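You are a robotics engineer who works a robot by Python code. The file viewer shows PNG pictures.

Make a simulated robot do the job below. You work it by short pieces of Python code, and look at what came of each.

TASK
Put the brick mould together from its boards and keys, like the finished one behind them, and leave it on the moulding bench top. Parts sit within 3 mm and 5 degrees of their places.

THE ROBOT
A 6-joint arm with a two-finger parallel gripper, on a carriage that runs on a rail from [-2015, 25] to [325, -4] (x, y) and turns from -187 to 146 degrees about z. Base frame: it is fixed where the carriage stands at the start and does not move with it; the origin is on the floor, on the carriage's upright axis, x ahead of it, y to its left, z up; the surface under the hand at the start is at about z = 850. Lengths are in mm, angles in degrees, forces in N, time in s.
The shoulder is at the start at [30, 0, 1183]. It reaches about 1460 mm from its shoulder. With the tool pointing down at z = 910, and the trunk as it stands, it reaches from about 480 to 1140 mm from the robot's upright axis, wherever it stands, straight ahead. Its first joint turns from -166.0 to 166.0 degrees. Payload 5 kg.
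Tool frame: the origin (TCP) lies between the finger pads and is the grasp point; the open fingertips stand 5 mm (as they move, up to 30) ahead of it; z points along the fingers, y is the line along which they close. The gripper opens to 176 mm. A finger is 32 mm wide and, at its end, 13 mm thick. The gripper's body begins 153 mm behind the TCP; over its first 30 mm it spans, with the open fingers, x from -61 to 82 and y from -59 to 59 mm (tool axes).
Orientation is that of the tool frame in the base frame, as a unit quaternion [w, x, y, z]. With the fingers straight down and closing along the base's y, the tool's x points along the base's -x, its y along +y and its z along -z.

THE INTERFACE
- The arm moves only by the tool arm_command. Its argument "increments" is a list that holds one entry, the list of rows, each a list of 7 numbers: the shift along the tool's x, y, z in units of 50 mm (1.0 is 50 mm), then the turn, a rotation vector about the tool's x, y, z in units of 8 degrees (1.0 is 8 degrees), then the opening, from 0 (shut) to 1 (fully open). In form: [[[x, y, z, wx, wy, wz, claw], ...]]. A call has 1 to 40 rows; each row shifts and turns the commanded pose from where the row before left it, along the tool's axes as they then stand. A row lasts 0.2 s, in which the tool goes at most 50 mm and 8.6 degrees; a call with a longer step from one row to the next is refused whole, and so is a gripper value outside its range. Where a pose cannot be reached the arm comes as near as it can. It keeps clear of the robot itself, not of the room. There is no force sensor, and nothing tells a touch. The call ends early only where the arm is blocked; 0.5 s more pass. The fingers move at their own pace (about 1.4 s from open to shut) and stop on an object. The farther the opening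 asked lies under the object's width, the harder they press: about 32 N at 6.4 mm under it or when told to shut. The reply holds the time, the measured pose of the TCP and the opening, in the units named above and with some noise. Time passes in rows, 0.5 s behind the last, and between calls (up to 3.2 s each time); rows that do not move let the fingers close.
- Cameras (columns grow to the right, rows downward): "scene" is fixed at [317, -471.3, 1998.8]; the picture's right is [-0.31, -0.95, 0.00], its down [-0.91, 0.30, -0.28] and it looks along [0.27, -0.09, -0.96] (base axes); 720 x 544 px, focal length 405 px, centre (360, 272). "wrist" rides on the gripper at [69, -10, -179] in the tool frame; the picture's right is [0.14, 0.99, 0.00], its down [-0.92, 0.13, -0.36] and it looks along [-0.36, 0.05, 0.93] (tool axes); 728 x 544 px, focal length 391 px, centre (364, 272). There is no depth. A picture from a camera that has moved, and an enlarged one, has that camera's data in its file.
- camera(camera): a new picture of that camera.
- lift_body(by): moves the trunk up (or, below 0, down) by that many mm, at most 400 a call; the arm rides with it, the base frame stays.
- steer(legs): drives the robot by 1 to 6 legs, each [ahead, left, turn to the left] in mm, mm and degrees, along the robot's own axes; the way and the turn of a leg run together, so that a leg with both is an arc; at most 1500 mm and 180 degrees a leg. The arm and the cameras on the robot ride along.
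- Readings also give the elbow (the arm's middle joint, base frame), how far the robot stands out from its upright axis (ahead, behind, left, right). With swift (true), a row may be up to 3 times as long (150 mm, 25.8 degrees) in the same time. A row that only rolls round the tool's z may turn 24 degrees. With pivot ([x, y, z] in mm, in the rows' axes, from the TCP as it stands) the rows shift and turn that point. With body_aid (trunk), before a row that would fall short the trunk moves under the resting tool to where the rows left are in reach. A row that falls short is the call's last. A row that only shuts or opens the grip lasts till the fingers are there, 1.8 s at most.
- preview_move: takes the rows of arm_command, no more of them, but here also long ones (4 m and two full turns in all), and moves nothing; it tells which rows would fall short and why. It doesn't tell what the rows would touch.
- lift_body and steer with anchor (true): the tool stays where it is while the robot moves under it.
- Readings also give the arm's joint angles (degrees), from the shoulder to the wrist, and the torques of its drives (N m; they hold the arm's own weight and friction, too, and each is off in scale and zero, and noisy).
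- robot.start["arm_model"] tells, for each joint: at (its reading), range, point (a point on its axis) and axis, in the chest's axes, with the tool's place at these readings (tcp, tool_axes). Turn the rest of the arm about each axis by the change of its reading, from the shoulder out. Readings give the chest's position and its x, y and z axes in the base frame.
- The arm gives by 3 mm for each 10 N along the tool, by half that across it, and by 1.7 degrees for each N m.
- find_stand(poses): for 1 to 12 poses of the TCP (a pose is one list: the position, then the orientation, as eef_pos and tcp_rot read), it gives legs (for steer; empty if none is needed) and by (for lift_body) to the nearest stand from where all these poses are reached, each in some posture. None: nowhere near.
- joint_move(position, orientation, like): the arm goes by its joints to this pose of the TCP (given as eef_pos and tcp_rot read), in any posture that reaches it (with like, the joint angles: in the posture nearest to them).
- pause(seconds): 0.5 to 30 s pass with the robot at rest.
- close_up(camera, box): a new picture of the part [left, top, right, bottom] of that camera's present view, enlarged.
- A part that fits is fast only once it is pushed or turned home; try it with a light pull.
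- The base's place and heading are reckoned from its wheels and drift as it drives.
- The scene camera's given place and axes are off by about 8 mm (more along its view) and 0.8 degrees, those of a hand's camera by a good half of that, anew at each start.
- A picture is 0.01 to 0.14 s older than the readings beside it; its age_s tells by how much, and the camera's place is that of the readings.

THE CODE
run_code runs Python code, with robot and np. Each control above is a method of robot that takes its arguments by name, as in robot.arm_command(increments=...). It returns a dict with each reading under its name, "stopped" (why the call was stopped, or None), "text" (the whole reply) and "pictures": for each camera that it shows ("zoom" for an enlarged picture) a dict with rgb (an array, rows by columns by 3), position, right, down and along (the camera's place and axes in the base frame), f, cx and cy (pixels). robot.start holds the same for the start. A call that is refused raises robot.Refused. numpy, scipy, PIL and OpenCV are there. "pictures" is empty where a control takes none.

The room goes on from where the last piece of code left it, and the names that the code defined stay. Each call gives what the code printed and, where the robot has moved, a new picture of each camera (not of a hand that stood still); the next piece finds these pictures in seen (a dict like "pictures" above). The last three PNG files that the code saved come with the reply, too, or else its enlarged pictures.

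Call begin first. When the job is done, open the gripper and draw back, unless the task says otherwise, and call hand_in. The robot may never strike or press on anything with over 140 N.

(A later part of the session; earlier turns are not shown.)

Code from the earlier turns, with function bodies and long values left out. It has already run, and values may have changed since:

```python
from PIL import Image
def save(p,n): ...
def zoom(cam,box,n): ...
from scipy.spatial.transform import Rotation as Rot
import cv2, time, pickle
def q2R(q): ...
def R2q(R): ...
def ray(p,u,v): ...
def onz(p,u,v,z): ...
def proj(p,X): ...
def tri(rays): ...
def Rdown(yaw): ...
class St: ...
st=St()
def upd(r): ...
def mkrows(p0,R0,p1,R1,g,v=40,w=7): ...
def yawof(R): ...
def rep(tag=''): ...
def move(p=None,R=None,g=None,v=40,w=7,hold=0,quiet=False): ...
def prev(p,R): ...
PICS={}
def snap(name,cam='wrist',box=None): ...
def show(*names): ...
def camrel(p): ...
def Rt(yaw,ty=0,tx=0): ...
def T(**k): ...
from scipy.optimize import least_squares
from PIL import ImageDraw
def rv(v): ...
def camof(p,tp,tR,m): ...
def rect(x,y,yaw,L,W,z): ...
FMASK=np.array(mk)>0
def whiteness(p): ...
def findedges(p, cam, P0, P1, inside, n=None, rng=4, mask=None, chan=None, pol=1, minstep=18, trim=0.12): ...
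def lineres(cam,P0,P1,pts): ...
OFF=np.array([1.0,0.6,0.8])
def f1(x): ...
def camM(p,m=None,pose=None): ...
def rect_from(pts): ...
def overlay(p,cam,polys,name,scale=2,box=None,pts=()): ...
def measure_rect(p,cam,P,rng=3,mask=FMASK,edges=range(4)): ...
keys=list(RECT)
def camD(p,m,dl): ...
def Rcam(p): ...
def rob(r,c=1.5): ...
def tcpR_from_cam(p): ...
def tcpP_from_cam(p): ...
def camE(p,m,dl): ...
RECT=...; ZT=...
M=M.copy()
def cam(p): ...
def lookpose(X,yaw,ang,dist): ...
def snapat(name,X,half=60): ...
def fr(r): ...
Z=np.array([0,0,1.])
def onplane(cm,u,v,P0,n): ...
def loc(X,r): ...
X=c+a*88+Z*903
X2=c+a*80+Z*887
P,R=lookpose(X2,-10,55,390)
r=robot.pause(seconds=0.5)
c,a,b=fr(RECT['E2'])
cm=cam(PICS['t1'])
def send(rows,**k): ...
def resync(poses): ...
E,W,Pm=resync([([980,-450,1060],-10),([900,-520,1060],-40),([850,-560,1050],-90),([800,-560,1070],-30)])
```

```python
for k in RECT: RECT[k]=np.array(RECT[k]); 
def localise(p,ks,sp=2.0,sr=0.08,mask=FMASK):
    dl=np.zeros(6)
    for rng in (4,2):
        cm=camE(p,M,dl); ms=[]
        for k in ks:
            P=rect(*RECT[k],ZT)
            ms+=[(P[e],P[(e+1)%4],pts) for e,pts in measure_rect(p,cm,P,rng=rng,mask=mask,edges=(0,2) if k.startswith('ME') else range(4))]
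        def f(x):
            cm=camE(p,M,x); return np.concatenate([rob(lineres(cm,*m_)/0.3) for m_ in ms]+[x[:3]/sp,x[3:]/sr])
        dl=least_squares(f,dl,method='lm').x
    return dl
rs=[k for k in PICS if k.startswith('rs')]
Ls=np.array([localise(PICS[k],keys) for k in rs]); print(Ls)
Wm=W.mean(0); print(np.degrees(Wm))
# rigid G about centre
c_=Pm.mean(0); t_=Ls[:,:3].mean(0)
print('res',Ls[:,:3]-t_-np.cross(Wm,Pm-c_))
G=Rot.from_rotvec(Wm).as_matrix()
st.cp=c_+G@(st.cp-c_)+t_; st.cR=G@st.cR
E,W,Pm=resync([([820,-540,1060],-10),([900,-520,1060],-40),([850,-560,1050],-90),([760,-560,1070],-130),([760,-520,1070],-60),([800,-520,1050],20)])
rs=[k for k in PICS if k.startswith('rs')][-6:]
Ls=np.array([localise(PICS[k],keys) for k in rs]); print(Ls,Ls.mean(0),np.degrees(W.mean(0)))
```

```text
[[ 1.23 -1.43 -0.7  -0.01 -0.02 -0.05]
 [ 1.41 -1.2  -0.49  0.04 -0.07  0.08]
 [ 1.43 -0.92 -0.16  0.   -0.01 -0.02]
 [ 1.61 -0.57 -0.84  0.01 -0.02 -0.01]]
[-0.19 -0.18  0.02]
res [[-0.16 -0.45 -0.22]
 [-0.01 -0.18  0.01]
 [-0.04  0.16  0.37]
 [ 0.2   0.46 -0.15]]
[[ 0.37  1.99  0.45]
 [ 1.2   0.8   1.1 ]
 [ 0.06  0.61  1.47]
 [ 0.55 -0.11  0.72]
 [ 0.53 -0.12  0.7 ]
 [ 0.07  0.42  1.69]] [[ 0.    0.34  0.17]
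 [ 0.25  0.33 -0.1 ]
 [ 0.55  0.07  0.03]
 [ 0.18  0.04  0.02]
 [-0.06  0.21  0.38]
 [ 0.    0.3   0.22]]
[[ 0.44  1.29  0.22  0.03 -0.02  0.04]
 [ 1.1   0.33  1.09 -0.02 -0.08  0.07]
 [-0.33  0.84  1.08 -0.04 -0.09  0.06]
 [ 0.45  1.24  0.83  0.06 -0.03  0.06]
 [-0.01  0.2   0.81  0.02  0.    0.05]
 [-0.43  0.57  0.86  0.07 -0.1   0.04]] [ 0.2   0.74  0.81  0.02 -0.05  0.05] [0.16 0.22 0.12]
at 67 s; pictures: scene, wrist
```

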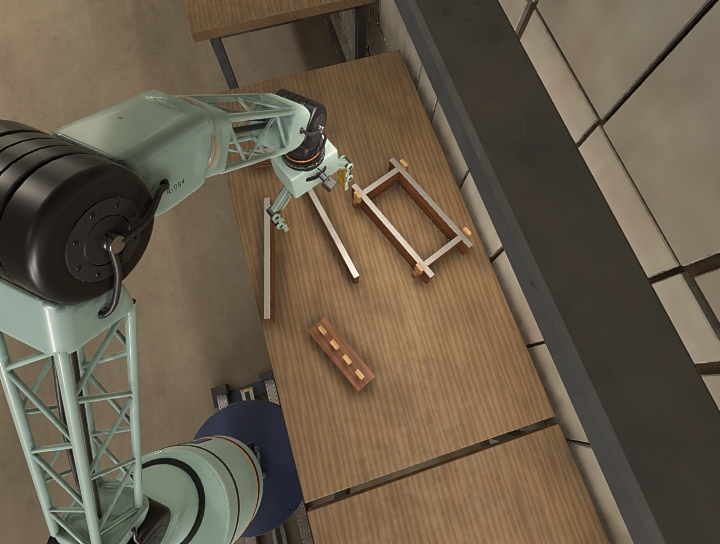

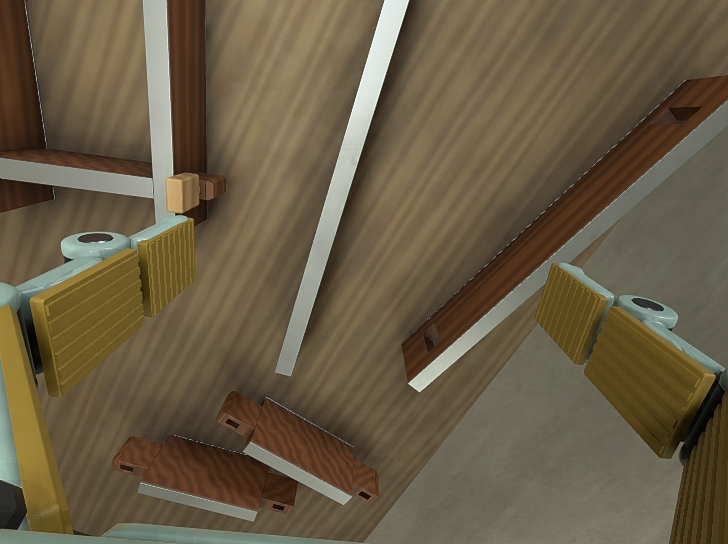

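```python
G=rv([0.1,0.11,0.08]); st.cR=G@st.cR; st.cp=st.cp+np.array([0.1,0.45,0.5])
move([800,-520,1050],-10)
snap('g100')
move(g=0.25,hold=2); snap('g25')
move(g=0.09,hold=2); snap('g09'); 
move(g=0.0,hold=2); snap('g00'); 
show('g25','g09','g00')
```

```text
cmd [ 800. -520. 1050.] yaw -10.00 meas-cmd [0.3 0.7 0.3] rot [0.24 0.09 0.02] w 175.7 tq [0.17, -61.32, -0.23, -17.41, -0.13, -0.65, 0.06]
 cmd [ 800. -520. 1050.] yaw -10.00 meas-cmd [0.5 0.7 0.2] rot [0.24 0.09 0.02] w 43.8 tq [0.05, -62.18, -0.17, -17.87, -0.16, -0.41, -0.06]
 cmd [ 800. -520. 1050.] yaw -10.00 meas-cmd [0.5 0.7 0.2] rot [0.24 0.09 0.02] w 16.3 tq [-1.8, -62.3, 0.0, -17.14, -0.23, -0.42, 0.08]
 cmd [ 800. -520. 1050.] yaw -10.00 meas-cmd [0.5 0.7 0.2] rot [0.24 0.09 0.02] w 0.0 tq [-0.81, -62.39, -1.24, -16.89, -0.15, -0.41, -0.03]
at 72 s; pictures: scene, wrist, g25.png, g09.png, g00.png
```

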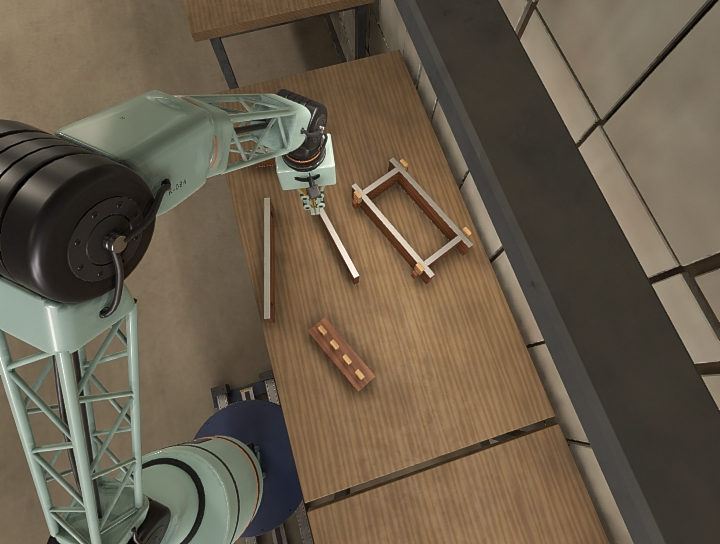

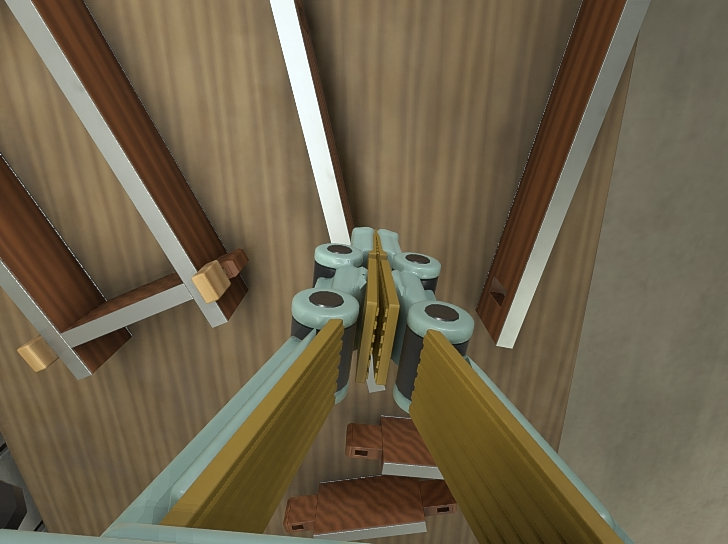

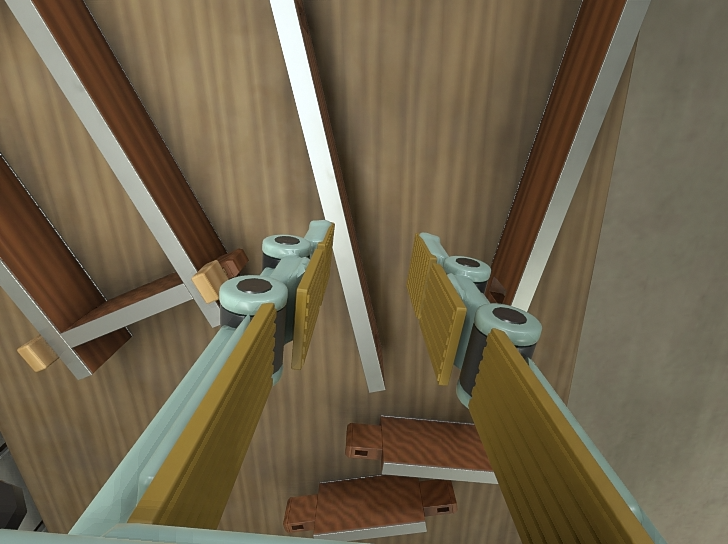

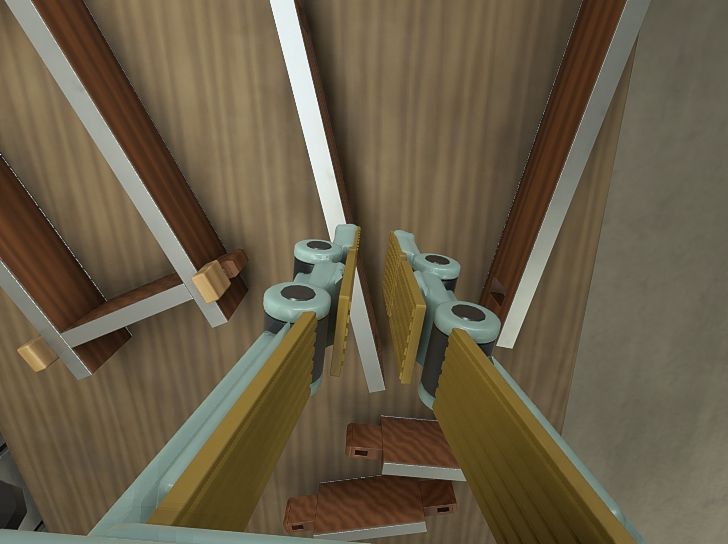

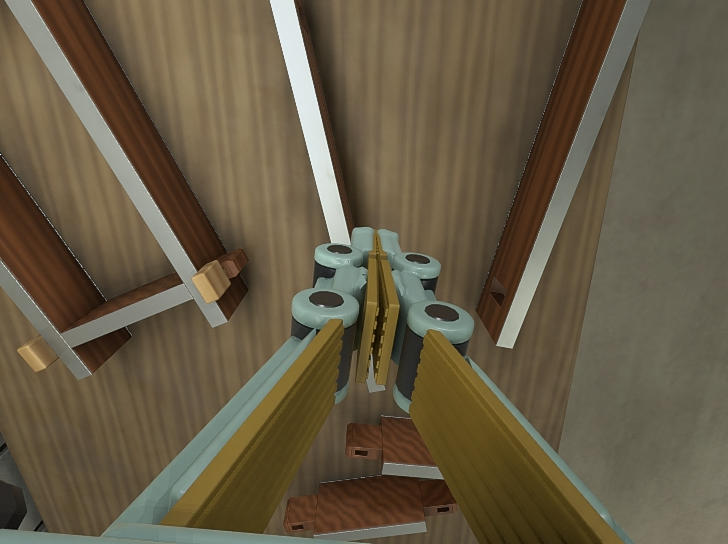

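```python
def camT(p): return camof(p,np.zeros(3),np.eye(3),M)
snap('gz0',box=[320,210,440,300])
move(g=0.25,hold=2); snap('gz25',box=[290,205,470,340])
move(g=0.6,hold=2); snap('g60')
show('gz0','gz25','g60')
cT=camT(PICS['g100'])
for uv in [(194,219),(194,279),(147,242),(148,316),(553,263),(534,317),(605,298),(583,364)]:
    print(uv,onplane(cT,*uv,np.array([0,88*np.sign(uv[0]-364),0]),np.array([0,1,0])))
```

```text
cmd [ 800. -520. 1050.] yaw -10.00 meas-cmd [0.5 0.7 0.2] rot [0.24 0.09 0.02] w 44.0 tq [-0.36, -61.72, -0.78, -18.47, -0.26, -0.51, -0.05]
 cmd [ 800. -520. 1050.] yaw -10.00 meas-cmd [0.5 0.7 0.2] rot [0.24 0.09 0.02] w 105.2 tq [-0.12, -62.2, -0.93, -17.91, -0.09, -0.44, -0.11]
(194, 219) [ 15.65 -88.     3.89]
(194, 279) [-14.69 -88.     1.46]
(147, 242) [ 17.6 -88.  -39.5]
(148, 316) [-11.84 -88.   -43.09]
(553, 263) [16.29 88.    1.41]
(534, 317) [-14.71  88.     2.76]
(605, 298) [ 17.94  88.   -42.26]
(583, 364) [-11.2   88.   -44.36]
at 75 s; pictures: scene, wrist, gz0.png, gz25.png, g60.png
```

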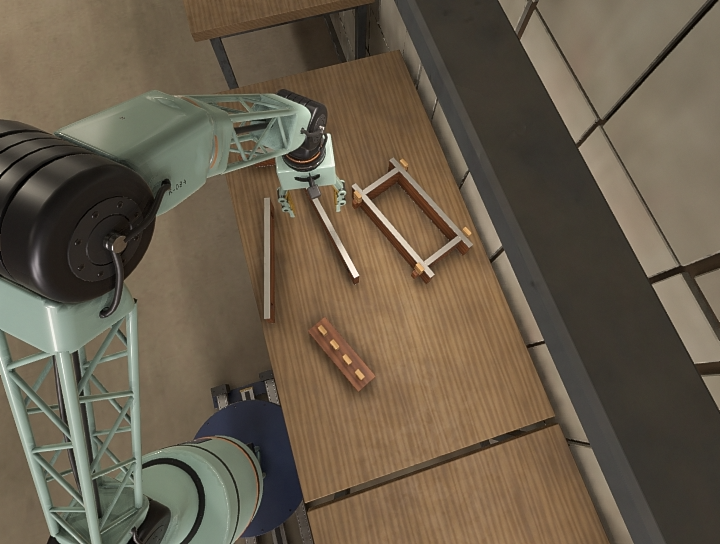

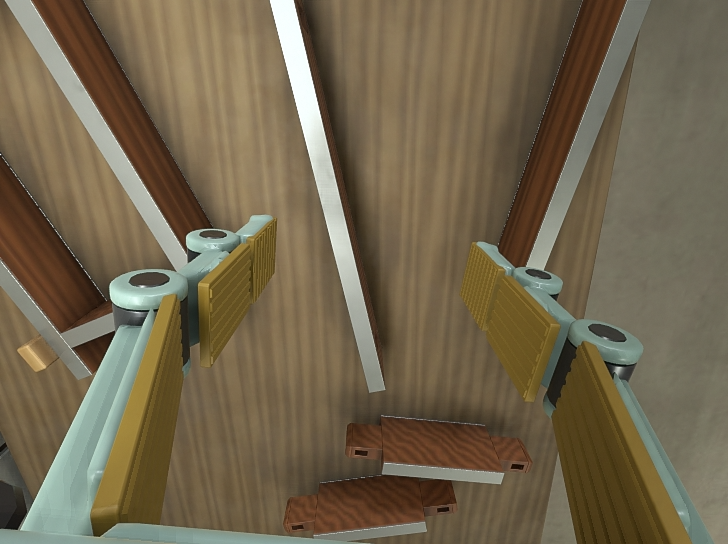

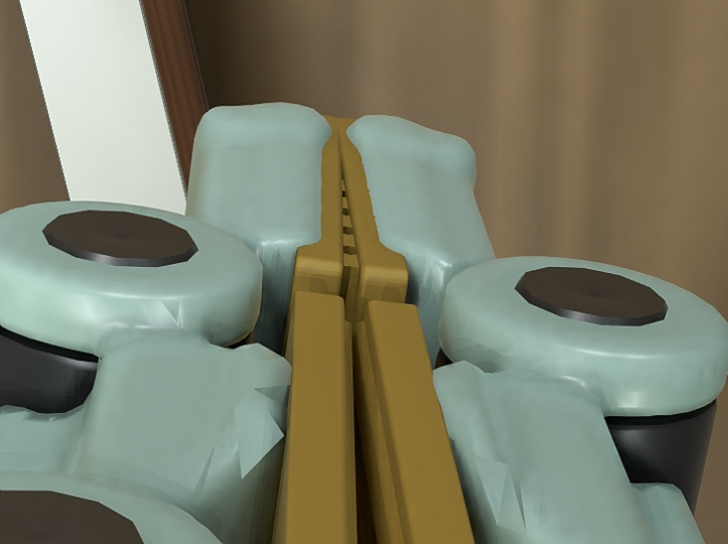

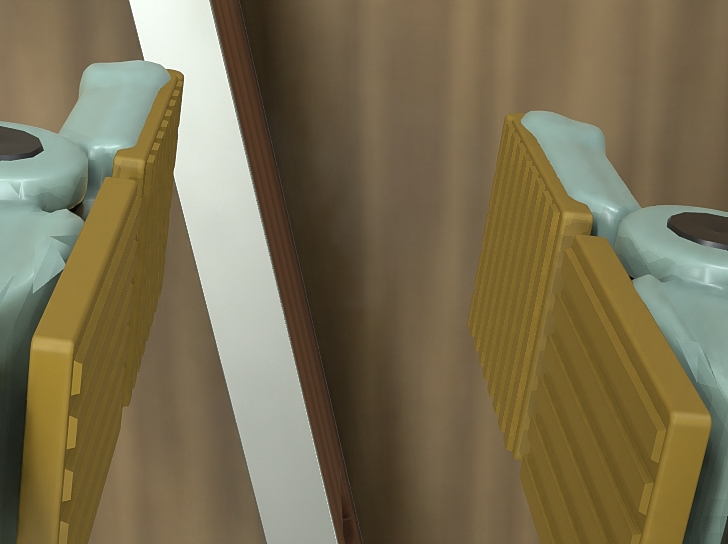

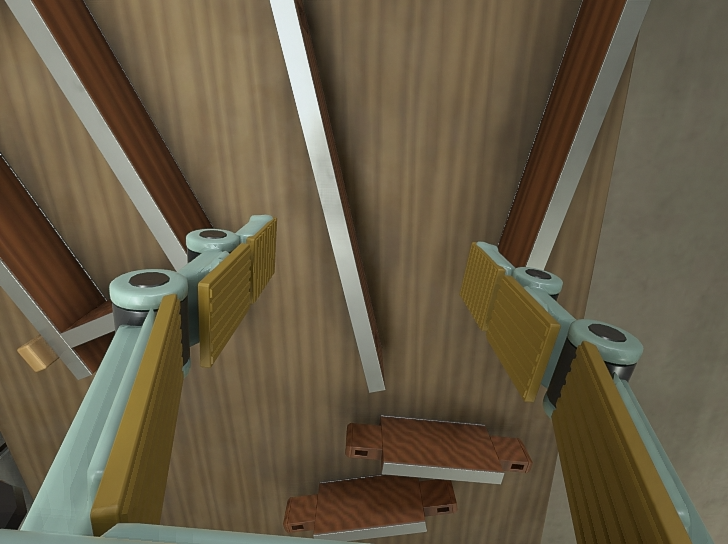

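```python
cT=camT(PICS['gz25'])
for uv,y in [((184,74),-22),((139,160),-22),((508,115),22),((468,328),22),((563,215),22),((515,460),22)]:
    print(uv,onplane(cT,*uv,np.array([0,y,0]),np.array([0,1,0])),onplane(cT,*uv,np.array([15.5 if uv[1]<300 else -15.5,0,0]),np.array([1,0,0])))
cT=camT(PICS['gz0'])
for uv in [(338,118),(350,270)]: print(uv,onplane(cT,*uv,np.array([15.5,0,0]),np.array([1,0,0])))
move([600,-520,1060],-60,g=1.0)
KR=np.array([430,-452,920.])
P,R=lookpose(KR,-70,45,380); print(P,prev(P,R))
P2,R2=lookpose(KR,-70,0,330); print(P2,prev(P2,R2))
P3,R3=lookpose(KR,-160,35,360); print(P3,prev(P3,R3))
```

```text
(184, 74) [ 13.41 -22.    36.42] [ 15.5  -21.68  28.55]
(139, 160) [ 26.11 -22.   -43.24] [ 15.5  -24.09 -10.85]
(508, 115) [16.67 22.   23.66] [15.5  22.76 28.04]
(468, 328) [-15.05  22.    24.62] [-15.5   22.18  25.69]
(563, 215) [ 18.44  22.   -21.1 ] [ 15.5   23.97 -12.21]
(515, 460) [-11.03  22.   -21.64] [-15.5   23.92 -13.01]
(338, 118) [15.5   0.48 26.12]
(350, 270) [ 15.5    0.14 -15.78]
 cmd [ 600. -520. 1060.] yaw -60.00 meas-cmd [1.3 0.6 0.6] rot [ 0.18 -0.37 -0.1 ] w 175.6 tq [-2.22, -49.97, -1.92, -15.36, -0.18, -0.92, -0.08]
[ 378.23 -331.69 1051.98] would fall short: row 2 (row 2: joint 3 at its end (1 is at the shoulder); short by 122.0 mm and 11.0 degrees; no clear posture reaches the last pose from here; it does with the tool turned by [28.0, 10.0, 0.0] degrees about the base axes; with body_aid the robot looks for a place from which the rows are in reach)
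[ 425.87 -455.06 1055.78] every row is in reach
[ 515.97 -415.28 1056.34] every row is in reach
at 77 s; pictures: scene, wrist
```

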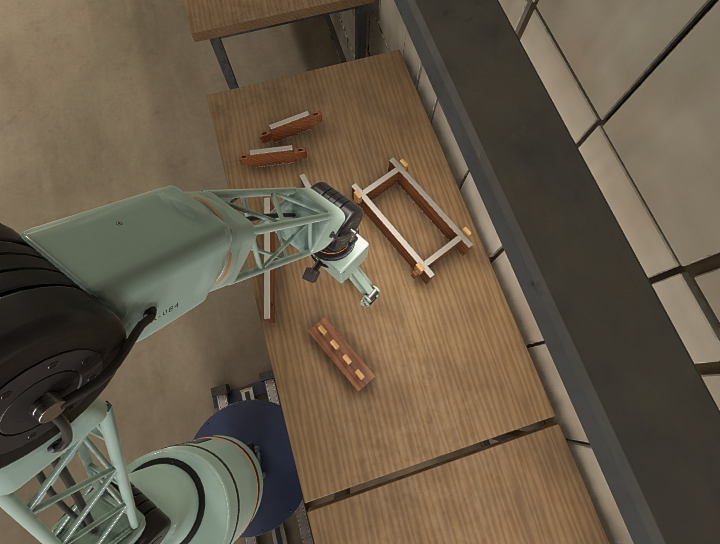

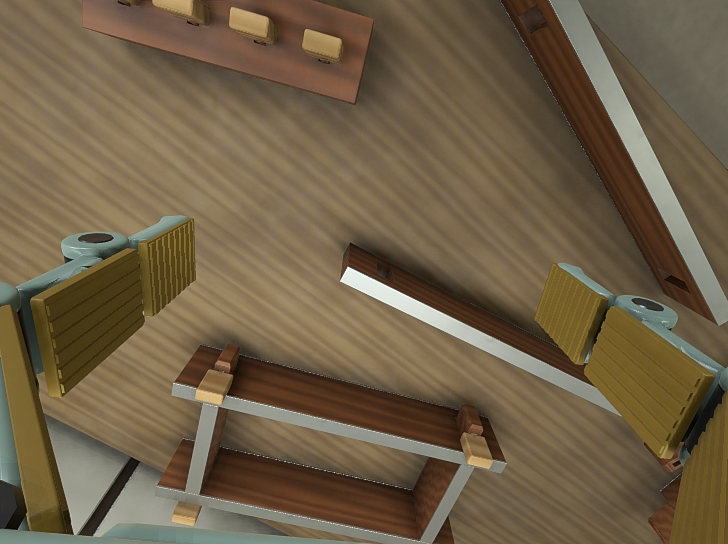

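```python
move(P2,R2,hold=2); snapat('kr1',KR,130)
move(P3,R3,hold=2); snapat('kr2',KR,100)
show('kr1','kr2')
P4,R4=lookpose(KR,110,45,380)
print(P4)
```

```text
cmd [ 425.87 -455.06 1055.78] yaw -70.00 meas-cmd [ 2.23  0.36 -0.48] rot [-0.15 -0.15  0.11] w 175.6 tq [-0.5, -46.16, -0.89, -13.37, -0.26, 0.66, 0.05]
 cmd [ 515.97 -415.28 1056.34] yaw -160.00 meas-cmd [ 1.63 -0.42  0.26] rot [-0.03 -0.05 -0.16] w 175.6 tq [-0.76, -42.46, -0.7, -12.36, -0.46, 0.13, -0.06]
[ 479.77 -573.51 1051.98]
at 83 s; pictures: scene, wrist, kr1.png, kr2.png
```

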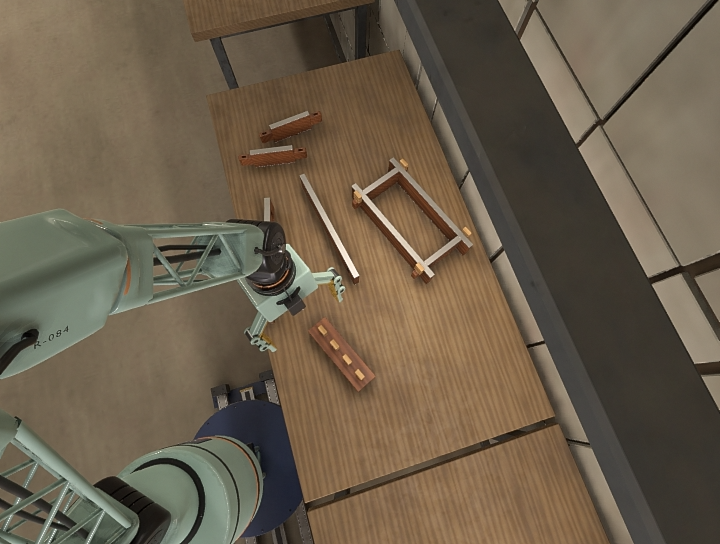

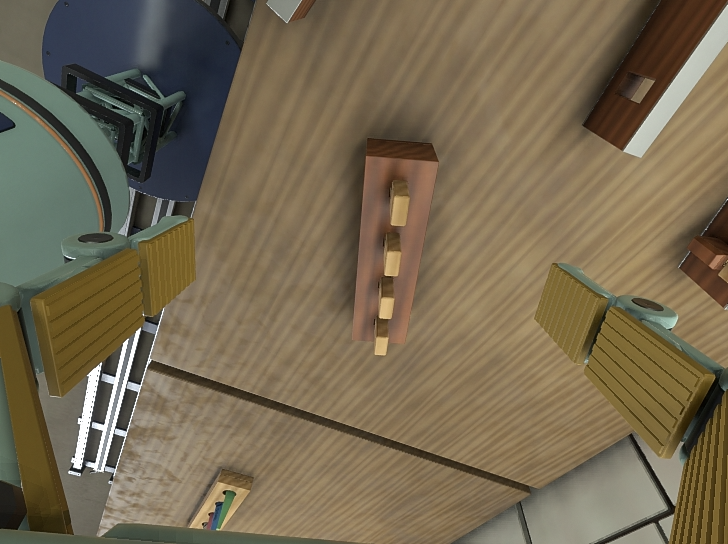

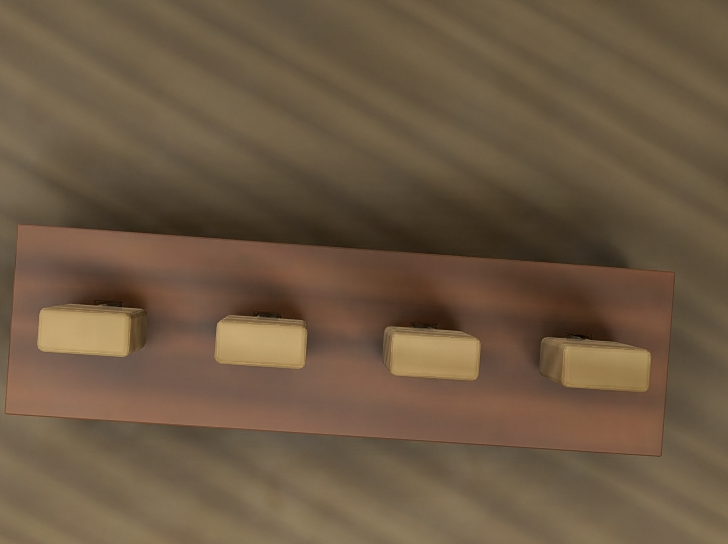

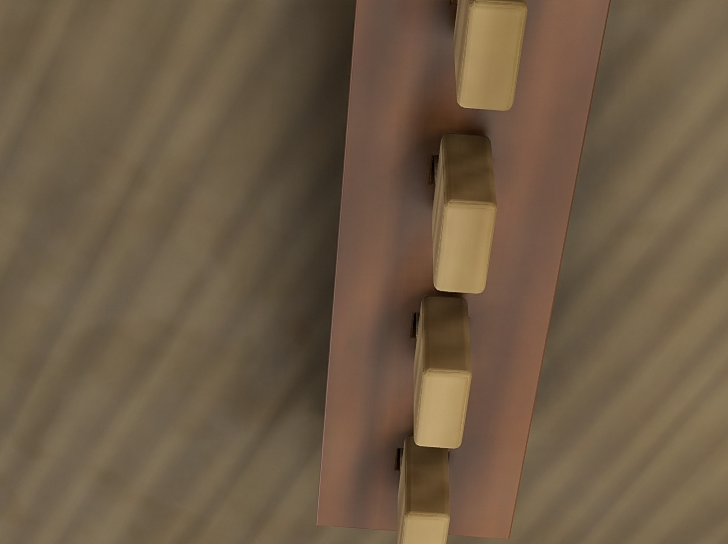

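```python
for p in PICS.values():
    p['cp']=p['cp']+OFF
st.cp=st.cp+OFF; OFF=np.zeros(3)
def polymask(polys,dil=5):
    mk=Image.new('L',(728,544),0); d=ImageDraw.Draw(mk)
    for P in polys+[[(0,528),(110,518),(728,540),(728,544),(0,544)]]: d.polygon(P,fill=255)
    return cv2.dilate(np.array(mk),np.ones((2*dil+1,2*dil+1),np.uint8))>0
M25=polymask([[(70,535),(215,312),(217,280),(260,265),(260,238),(305,230),(310,217),(338,218),(333,280),(305,372),(285,375),(218,528)],[(415,229),(440,235),(450,253),(492,262),(494,298),(545,312),(540,365),(665,544),(515,544),(455,400),(438,388),(405,285)]])
M09=polymask([[(88,538),(260,325),(262,285),(290,275),(292,242),(332,235),(336,222),(363,222),(358,280),(340,380),(325,385),(250,530)],[(388,227),(416,232),(420,250),(462,258),(462,296),(503,310),(500,360),(642,544),(488,544),(420,400),(398,385),(382,290)]])
def maskof(p):
    if p['f']>400: return None
    w=p.get('w',176); return FMASK if w>150 else (M25 if w>30 else M09)
_snap=snap
def snap(name,cam='wrist',box=None):
    p=_snap(name,cam,box); p['w']=st.w; return p
def fitrect(ps,r0,z=None,edges=range(4),rngs=(6,3,2),cams=None,fz=False):
    r=np.array(r0,float); z=ZT if z is None else z
    cams=cams or [cam(p) for p in ps]; x=np.r_[r[:3],z]; xs=x.copy()
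    for rng in rngs:
        ms=[(cm,e,pts) for p,cm in zip(ps,cams) for e,pts in measure_rect(p,cm,rect(*x[:3],*r[3:],x[3]),rng=rng,mask=maskof(p),edges=edges)]
        def f(x):
            P=rect(*x[:3],*r[3:],x[3]); return np.concatenate([rob(lineres(cm,P[e],P[(e+1)%4],pts)/0.4) for cm,e,pts in ms]+[(x-xs)/[10,10,5,3 if fz else 0.001]])
        s=least_squares(f,x,method='lm'); x=s.x
    info={e:sum(len(m_[2]) for m_ in ms if m_[1]==e) for e in range(4)}
    print('   fit',x,'n',info,'rms %.2f'%(np.sqrt(np.mean(s.fun**2))*0.4))
    return np.r_[x[:3],r[3:]]
for k in ('A','B','M1','M2'): RECT[k][3:]=[360,16]
for k in ('E1','E2','ME1','ME2'): RECT[k][3:]=[130,16]
RECT['B'][2]-=180
c0=cam(PICS['c0']); print('edge',onz(c0,543,0,852),onz(c0,411,526,852))
c1=cam(PICS['kr1']); print('rack',[onz(c1,*uv,900) for uv in [(19,225),(674,272),(662,456),(6,413)]])
move([650,-420,1060],-80)
B=RECT['B']; move([B[0],B[1],1010],B[2],g=0.25,hold=2)
p=snap('b0'); Bn=fitrect([p],B); print(B)
overlay(p,cam(p),[rect(*Bn,ZT),rect(*RECT['A'],ZT)],'o.png',scale=1)
```

```text
edge [ 694.55 -291.11  852.  ] [1405.83 -292.45  852.  ]
rack [array([ 326.21, -487.17,  900.  ]), array([ 519.78, -406.05,  900.  ]), array([ 543.39, -461.04,  900.  ]), array([ 349.1 , -542.03,  900.  ])]
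 cmd [ 650. -420. 1060.] yaw -80.00 meas-cmd [ 2.2 -0.2 -0.4] rot [-0.03  0.32  0.39] w 175.6 tq [0.12, -44.75, 0.19, -14.83, -0.08, -0.43, 0.01]
 cmd [ 756.27 -356.28 1010.  ] yaw -14.30 meas-cmd [-1.27 -1.22 -1.8 ] rot [-0.09  0.24  0.05] w 43.6 tq [0.26, -52.88, -0.98, -14.95, -0.19, -0.62, 0.12]
   fit [ 757.56 -355.84  -14.31  921.81] n {0: 26, 1: 3, 2: 27, 3: 0} rms 0.07
[ 756.27 -356.28  -14.3   360.     16.  ]
at 88 s; pictures: scene, wrist, o.png
```

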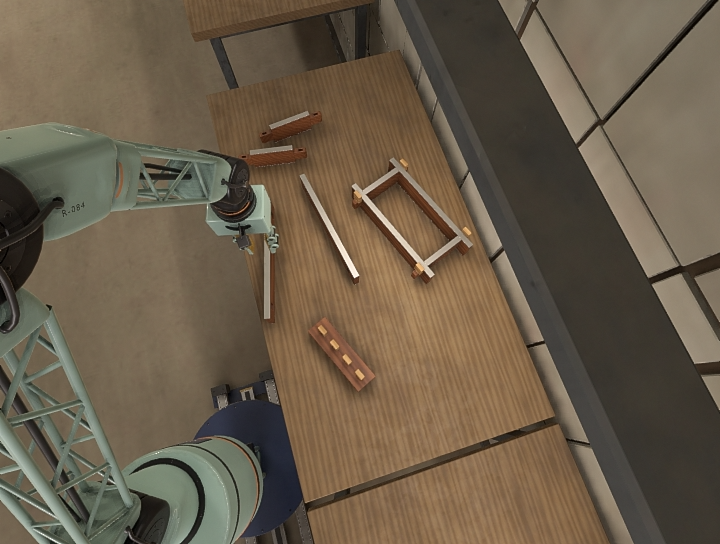

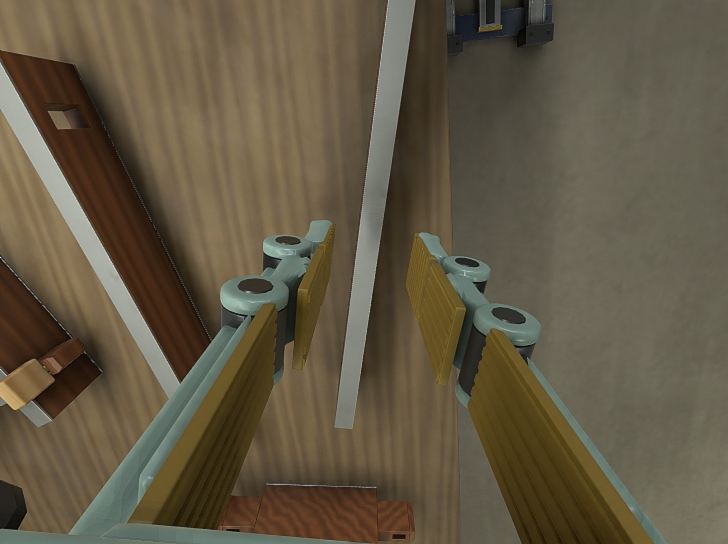

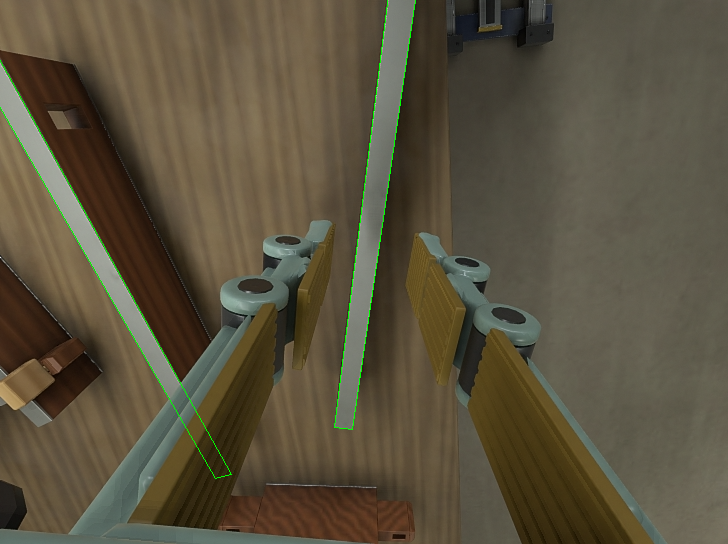

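```python
ZG=910.
def settle(): 
    r=send([[0,0,0,0,0,0,float(st.g)]]); return r
def trueR(p=None):
    p=p or snap('_t'); return tcpR_from_cam(p)
def rerr(p): return np.degrees(Rot.from_matrix(tcpR_from_cam(p)@p['cR'].T).as_rotvec())
def heldfit(p,L,x0=0,zt=-12):
    # top face in tool frame: params x,y,yaw,z,pitch
    cT=camT(p); x=np.array([x0,0,0,zt,0.]); xs=x.copy()
    def P_(x):
        P=rect(0,0,0,L,16,0)@rv([0,x[4],0]).T@rv([0,0,x[2]]).T; return P+[x[0],x[1],x[3]]
    for rng in (8,3,2):
        ms=measure_rect(p,cT,P_(x),rng=rng,mask=maskof(p))
        def f(x):
            P=P_(x); return np.concatenate([rob(lineres(cT,P[e],P[(e+1)%4],pts)/0.4) for e,pts in ms]+[(x-xs)/[3,3,2,0.3,0.1]])
        x=least_squares(f,x,method='lm').x
    print('   held',x,{e:len(q) for e,q in ms}); return x,P_(x)
move([B[0]+0.8,B[1]+0.3,ZG],v=20,hold=1)
p=snap('b1'); Bn=fitrect([p],B); print(rerr(p)); heldfit(p,360)
move(g=0.13); move(g=0,hold=2)
p=snap('b2'); print(rerr(p)); heldfit(p,360)
move(st.cp+[0,0,15],v=8,hold=1)
p=snap('b3'); print(rerr(p)); x,P=heldfit(p,360)
overlay(p,camT(p),[P],'o.png',scale=1)
```

```text
cmd [ 757.07 -355.98  910.  ] yaw -14.30 meas-cmd [-0.27 -1.02 -0.7 ] rot [-0.09  0.24 -0.06] w 43.6 tq [-1.11, -56.44, -0.84, -11.29, -0.11, -0.53, 0.07]
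   fit [ 756.49 -355.48  -14.31  921.81] n {0: 23, 1: 0, 2: 23, 3: 0} rms 0.15
[-0.    0.3  -0.15]
   held [ -0.01   0.34  -0.17 -11.7   -0.02] {0: 23, 2: 24}
 cmd [ 757.07 -355.98  910.  ] yaw -14.30 meas-cmd [-0.07 -1.22 -1.  ] rot [-0.1   0.13 -0.06] w 22.5 tq [-0.6, -56.59, -1.15, -10.01, -0.05, -0.4, 0.1]
 cmd [ 757.07 -355.98  910.  ] yaw -14.30 meas-cmd [-0.07 -1.22 -1.  ] rot [-0.1   0.13  0.05] w 15.9 tq [-0.45, -56.18, -0.69, -11.49, -0.25, -0.27, 0.21]
[-0.07  0.31 -0.08]
   held [ -0.01   0.16  -0.04 -11.84  -0.03] {0: 15, 2: 19}
 cmd [ 757.07 -355.98  925.  ] yaw -14.30 meas-cmd [ 0.13  0.08 -1.3 ] rot [-0.1   0.13 -0.06] w 15.9 tq [0.22, -57.73, -0.39, -12.7, -0.28, -0.33, -0.04]
[-0.08  0.21 -0.18]
   held [ -0.01   0.2   -0.03 -11.85  -0.03] {0: 15, 2: 19}
at 92 s; pictures: scene, wrist, o.png
```

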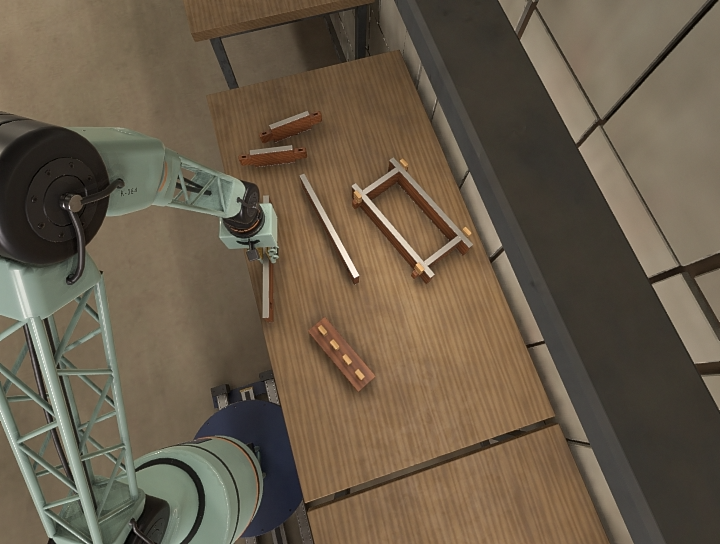

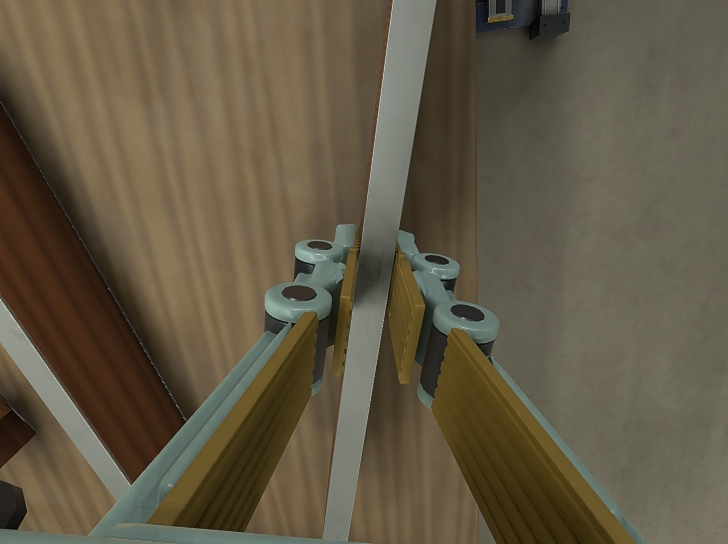

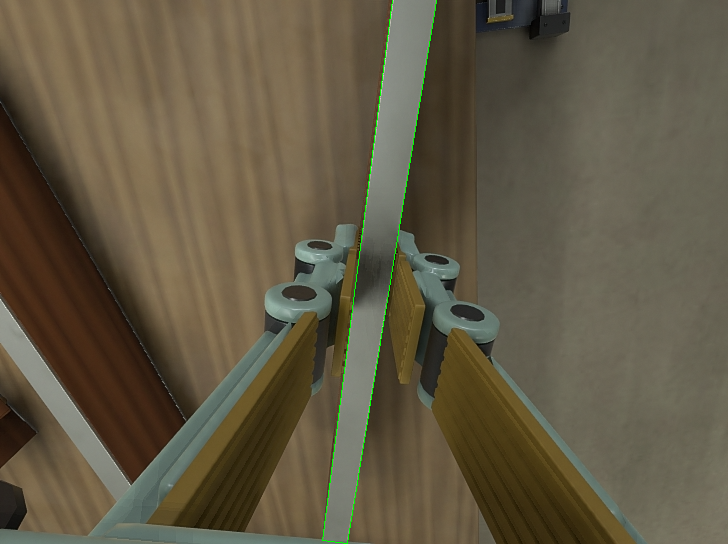

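```python
def release(up=1010,g=0.25):
    move(g=0.075,hold=1,quiet=True); move(g=0.12,hold=1,quiet=True); move(g=g,quiet=True)
    move([st.cp[0],st.cp[1],up],v=25,hold=1,quiet=True)
move([790,-335,925],0,v=15,w=4)
move([790,-335,913],v=8,quiet=True); move([790,-335,909.7],v=2,hold=2)
p=snap('b4'); print(rerr(p)); heldfit(p,360)
release()
p=snap('b5'); RECT['B']=fitrect([p],[790,-335,0,360,16]); print(rerr(p))
A=RECT['A']; move([A[0],A[1],1010],A[2],hold=1)
p=snap('a0'); An=fitrect([p],A); print(A)
```

```text
cmd [ 790. -335.  925.] yaw -0.00 meas-cmd [ 0.5 -0.8 -0.3] rot [-0.11  0.11  0.11] w 15.9 tq [0.31, -61.17, -0.96, -12.45, -0.27, -0.38, 0.14]
 cmd [ 790.  -335.   909.7] yaw -0.00 meas-cmd [-0.6  0.1  0. ] rot [-0.11  0.    0.  ] w 15.9 tq [0.01, -59.33, -1.5, -11.85, -0.18, -0.22, 0.07]
[-0.06  0.12 -0.08]
   held [ -0.     0.34   0.03 -11.77  -0.  ] {0: 15, 2: 19}
   fit [ 788.15 -334.79   -0.    921.81] n {0: 26, 1: 3, 2: 26, 3: 0} rms 0.10
[-0.11  0.14  0.04]
 cmd [ 796.69 -547.74 1010.  ] yaw 9.23 meas-cmd [ 1.81 -1.66  1.3 ] rot [ 0.12 -0.1  -0.17] w 43.5 tq [-0.16, -65.03, -0.4, -17.12, 0.06, -0.39, -0.09]
   fit [ 794.31 -545.99    9.3   921.81] n {0: 26, 1: 3, 2: 26, 3: 0} rms 0.18
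[ 796.69 -547.74    9.23  360.     16.  ]
at 101 s; pictures: scene, wrist
```

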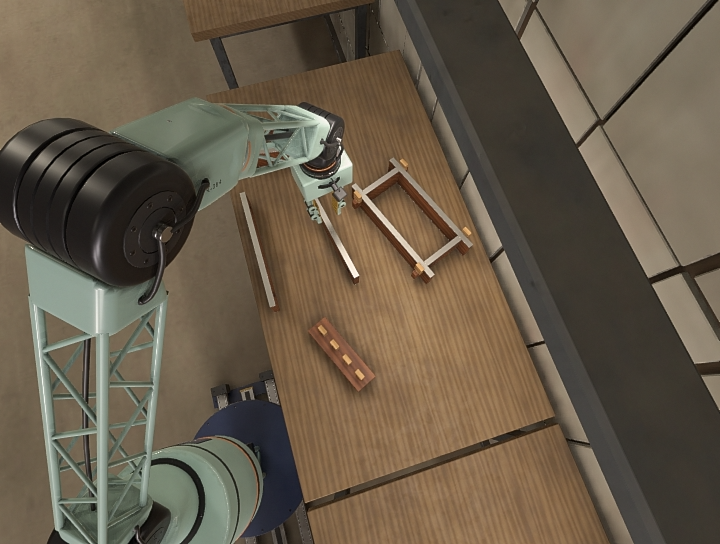

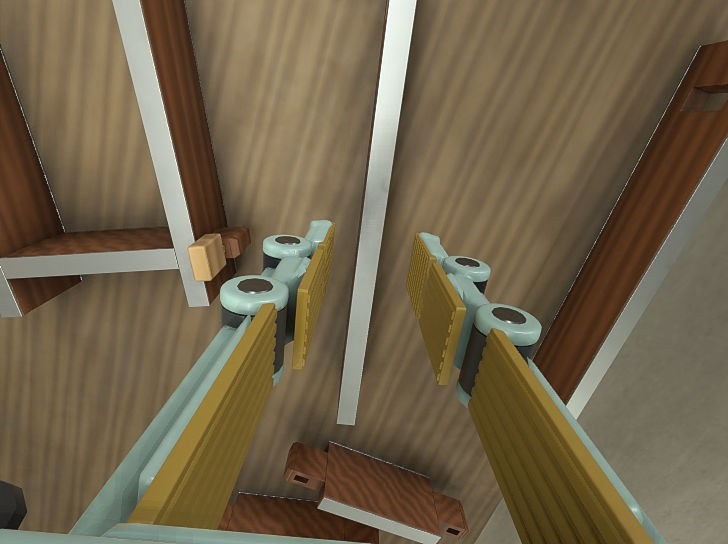

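```python
LM=['M1','M2','ME1']
for i in range(3):
    p=snap('_t'); print(localise(p,['A']+LM,mask=M25),tcpP_from_cam(p)-p['cp'],st.p-st.cp,rerr(p))
    send([[0,0,0,0,0,0,0.25]]*3)
for d in ([0,0,-20],[0,0,20],[5,0,0],[-5,0,0],[0,5,0],[0,-5,0]):
    move(st.cp+d,hold=1,quiet=True); p=snap('_t'); print(d,localise(p,['A']+LM,mask=M25),tcpP_from_cam(p)-p['cp'],st.p-st.cp,rerr(p))
```

```text
[ 1.51 -1.93  0.97  0.   -0.02 -0.08] [ 3.38 -1.36  1.86] [ 1.81 -1.66  1.3 ] [ 0.07  0.06 -0.13]
[ 1.71 -1.92  0.96 -0.04  0.01 -0.05] [ 3.62 -1.15  1.8 ] [ 2.01 -1.46  1.3 ] [-0.02  0.08 -0.16]
[ 1.73 -1.92  0.96 -0.03  0.02 -0.05] [ 3.63 -1.14  1.81] [ 2.01 -1.46  1.3 ] [-0.01  0.07 -0.17]
[0, 0, -20] [ 0.95 -2.11 -0.6  -0.01  0.04  0.03] [ 1.81 -2.38  0.57] [ 1.11 -1.96 -0.8 ] [ 0.04  0.12 -0.26]
[0, 0, 20] [ 0.69 -1.34 -0.5  -0.08  0.05 -0.08] [ 1.56 -2.64 -0.08] [-0.89 -1.26 -0.4 ] [ 0.04 -0.   -0.14]
[5, 0, 0] [ 0.85 -1.23 -1.12 -0.01 -0.01 -0.12] [ 0.97 -1.14 -0.51] [ 0.91 -1.06 -2.3 ] [-0.    0.18 -0.1 ]
[-5, 0, 0] [ 1.15 -0.8  -1.57 -0.02  0.04 -0.03] [ 1.58 -1.29 -1.19] [ 1.31 -1.86 -1.2 ] [-0.08 -0.03 -0.2 ]
[0, 5, 0] [ 1.33 -0.23 -0.65 -0.07  0.03 -0.07] [ 0.95  1.16 -0.56] [ 1.91  0.44 -0.8 ] [ 0.05  0.07 -0.16]
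[0, -5, 0] [ 0.96 -0.48 -1.76 -0.04  0.02 -0.03] [ 0.96 -0.86 -0.87] [ 1.91 -0.96 -2.9 ] [ 0.03  0.07 -0.2 ]
at 108 s; pictures: scene, wrist
```

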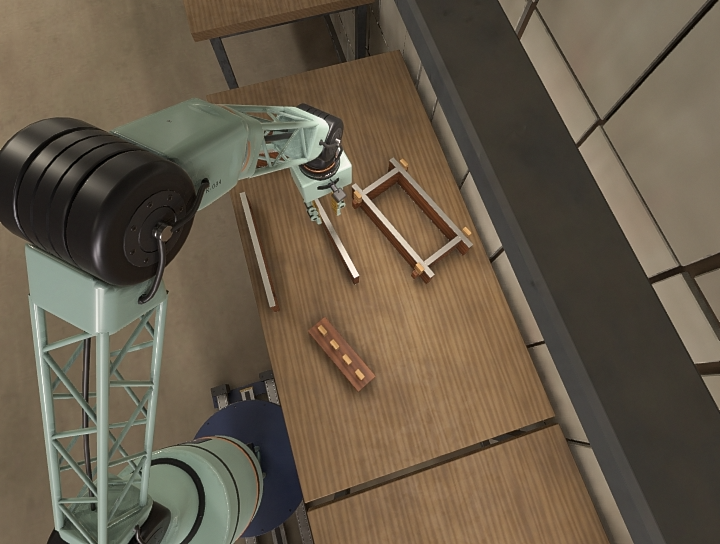

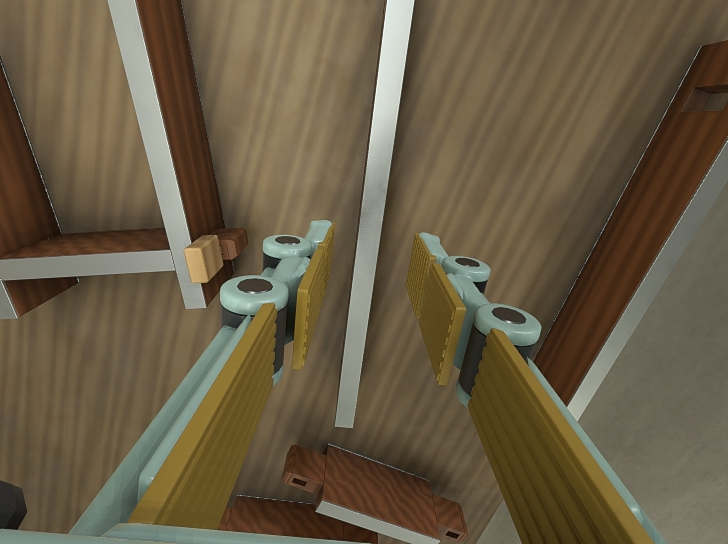

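```python
def grip():
    move(g=0.13,quiet=True); move(g=0,hold=2)
move([A[0]-1,A[1]+1,ZG+1],v=20,hold=1)
p=snap('a1'); heldfit(p,360)
grip()
move(st.cp+[0,0,15],v=8,hold=1,quiet=True)
p=snap('a2'); heldfit(p,360)
move([790,-589,926],0,v=12,w=3)
move([790,-589,914],v=8,quiet=True); move([790,-589,910.7],v=2,hold=2)
p=snap('a3'); heldfit(p,360)
release()
p=snap('a4'); dl=localise(p,LM,mask=M25); print(dl); RECT['A']=fitrect([p],[790,-590,0,360,16],cams=[camE(p,M,dl)])
```

```text
cmd [ 795.69 -546.74  911.  ] yaw 9.23 meas-cmd [-0.29  0.74 -2.6 ] rot [ 0.11  0.01 -0.17] w 43.5 tq [-1.15, -68.14, -0.23, -15.67, -0.1, -0.49, 0.06]
   held [ -0.02  -2.25  -0.24 -11.61  -0.01] {0: 23, 2: 24}
 cmd [ 795.69 -546.74  911.  ] yaw 9.23 meas-cmd [-0.49  1.04 -2.3 ] rot [ 0.11  0.01 -0.06] w 16.1 tq [-1.42, -69.12, -0.18, -16.09, -0.25, -0.59, 0.12]
   held [ -0.01   0.44  -0.01 -11.69  -0.02] {0: 15, 2: 19}
 cmd [ 790. -589.  926.] yaw -0.00 meas-cmd [ 0.   1.3 -1.6] rot [-0.23  0.    0.11] w 16.1 tq [-1.34, -72.12, -0.71, -18.26, -0.11, -0.34, -0.09]
 cmd [ 790.  -589.   910.7] yaw -0.00 meas-cmd [ 0.4  0.  -0.7] rot [ 0.11 -0.11  0.  ] w 16.1 tq [0.14, -74.68, -0.88, -16.42, -0.18, -0.33, 0.22]
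   held [ -0.01   0.47   0.01 -11.71  -0.02] {0: 15, 2: 19}
[-0.33 -0.72 -0.86  0.03  0.03 -0.01]
   fit [ 792.05 -588.25   -0.    921.81] n {0: 27, 1: 3, 2: 27, 3: 0} rms 0.15
at 119 s; pictures: scene, wrist
```

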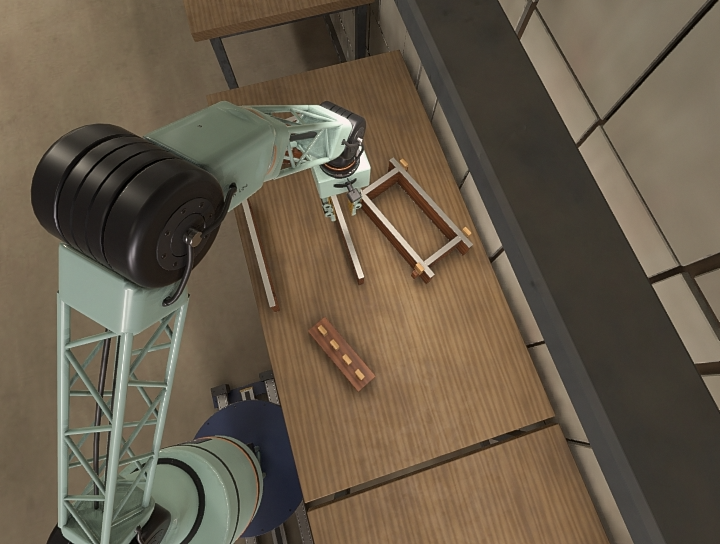

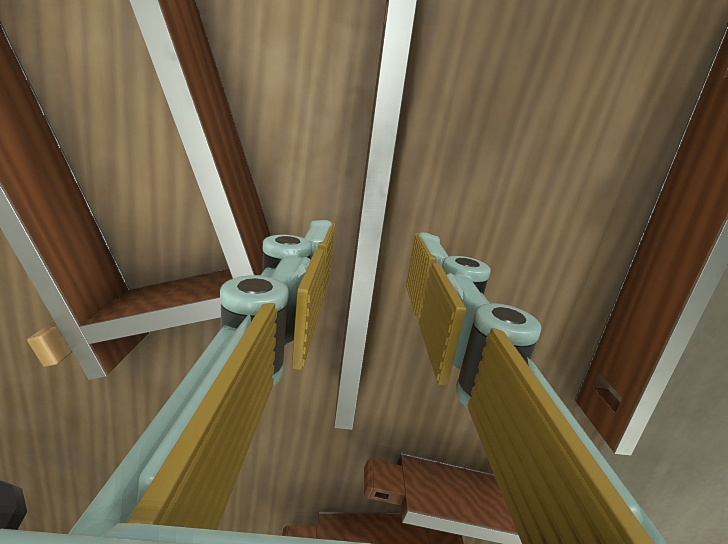

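```python
move([790,-480,1060],-45,g=1.0)
XA=np.array([792,-580,887.])
P,R=lookpose(XA+[0,60,0],-98,30,400); print(P,prev(P,R))
move(P,R,hold=2)
p=snap('am'); dl=localise(p,LM+['ME2']); print(dl); RECT['A']=fitrect([p],RECT['A'],cams=[camE(p,M,dl)])
snapat('am1',XA+[-150,0,0],60); snapat('am2',XA+[150,0,0],60); show('am1','am2')
```

```text
cmd [ 790. -480. 1060.] yaw -45.00 meas-cmd [-0.9  1.6 -0.9] rot [-0.09 -0.21 -0.28] w 176.0 tq [-1.24, -58.45, -1.27, -17.17, -0.1, -0.65, -0.11]
[ 798.9  -417.83 1066.46] every row is in reach
 cmd [ 798.9  -417.83 1066.46] yaw -98.00 meas-cmd [1.1  0.13 0.24] rot [ 0.09 -0.23 -0.2 ] w 176.0 tq [0.23, -54.16, -0.33, -16.39, -0.45, -0.41, 0.03]
[ 0.69 -0.84 -0.74 -0.01  0.05  0.1 ]
   fit [ 791.92 -588.63    0.04  921.81] n {0: 30, 1: 3, 2: 30, 3: 3} rms 0.14
at 123 s; pictures: scene, wrist, am1.png, am2.png
```

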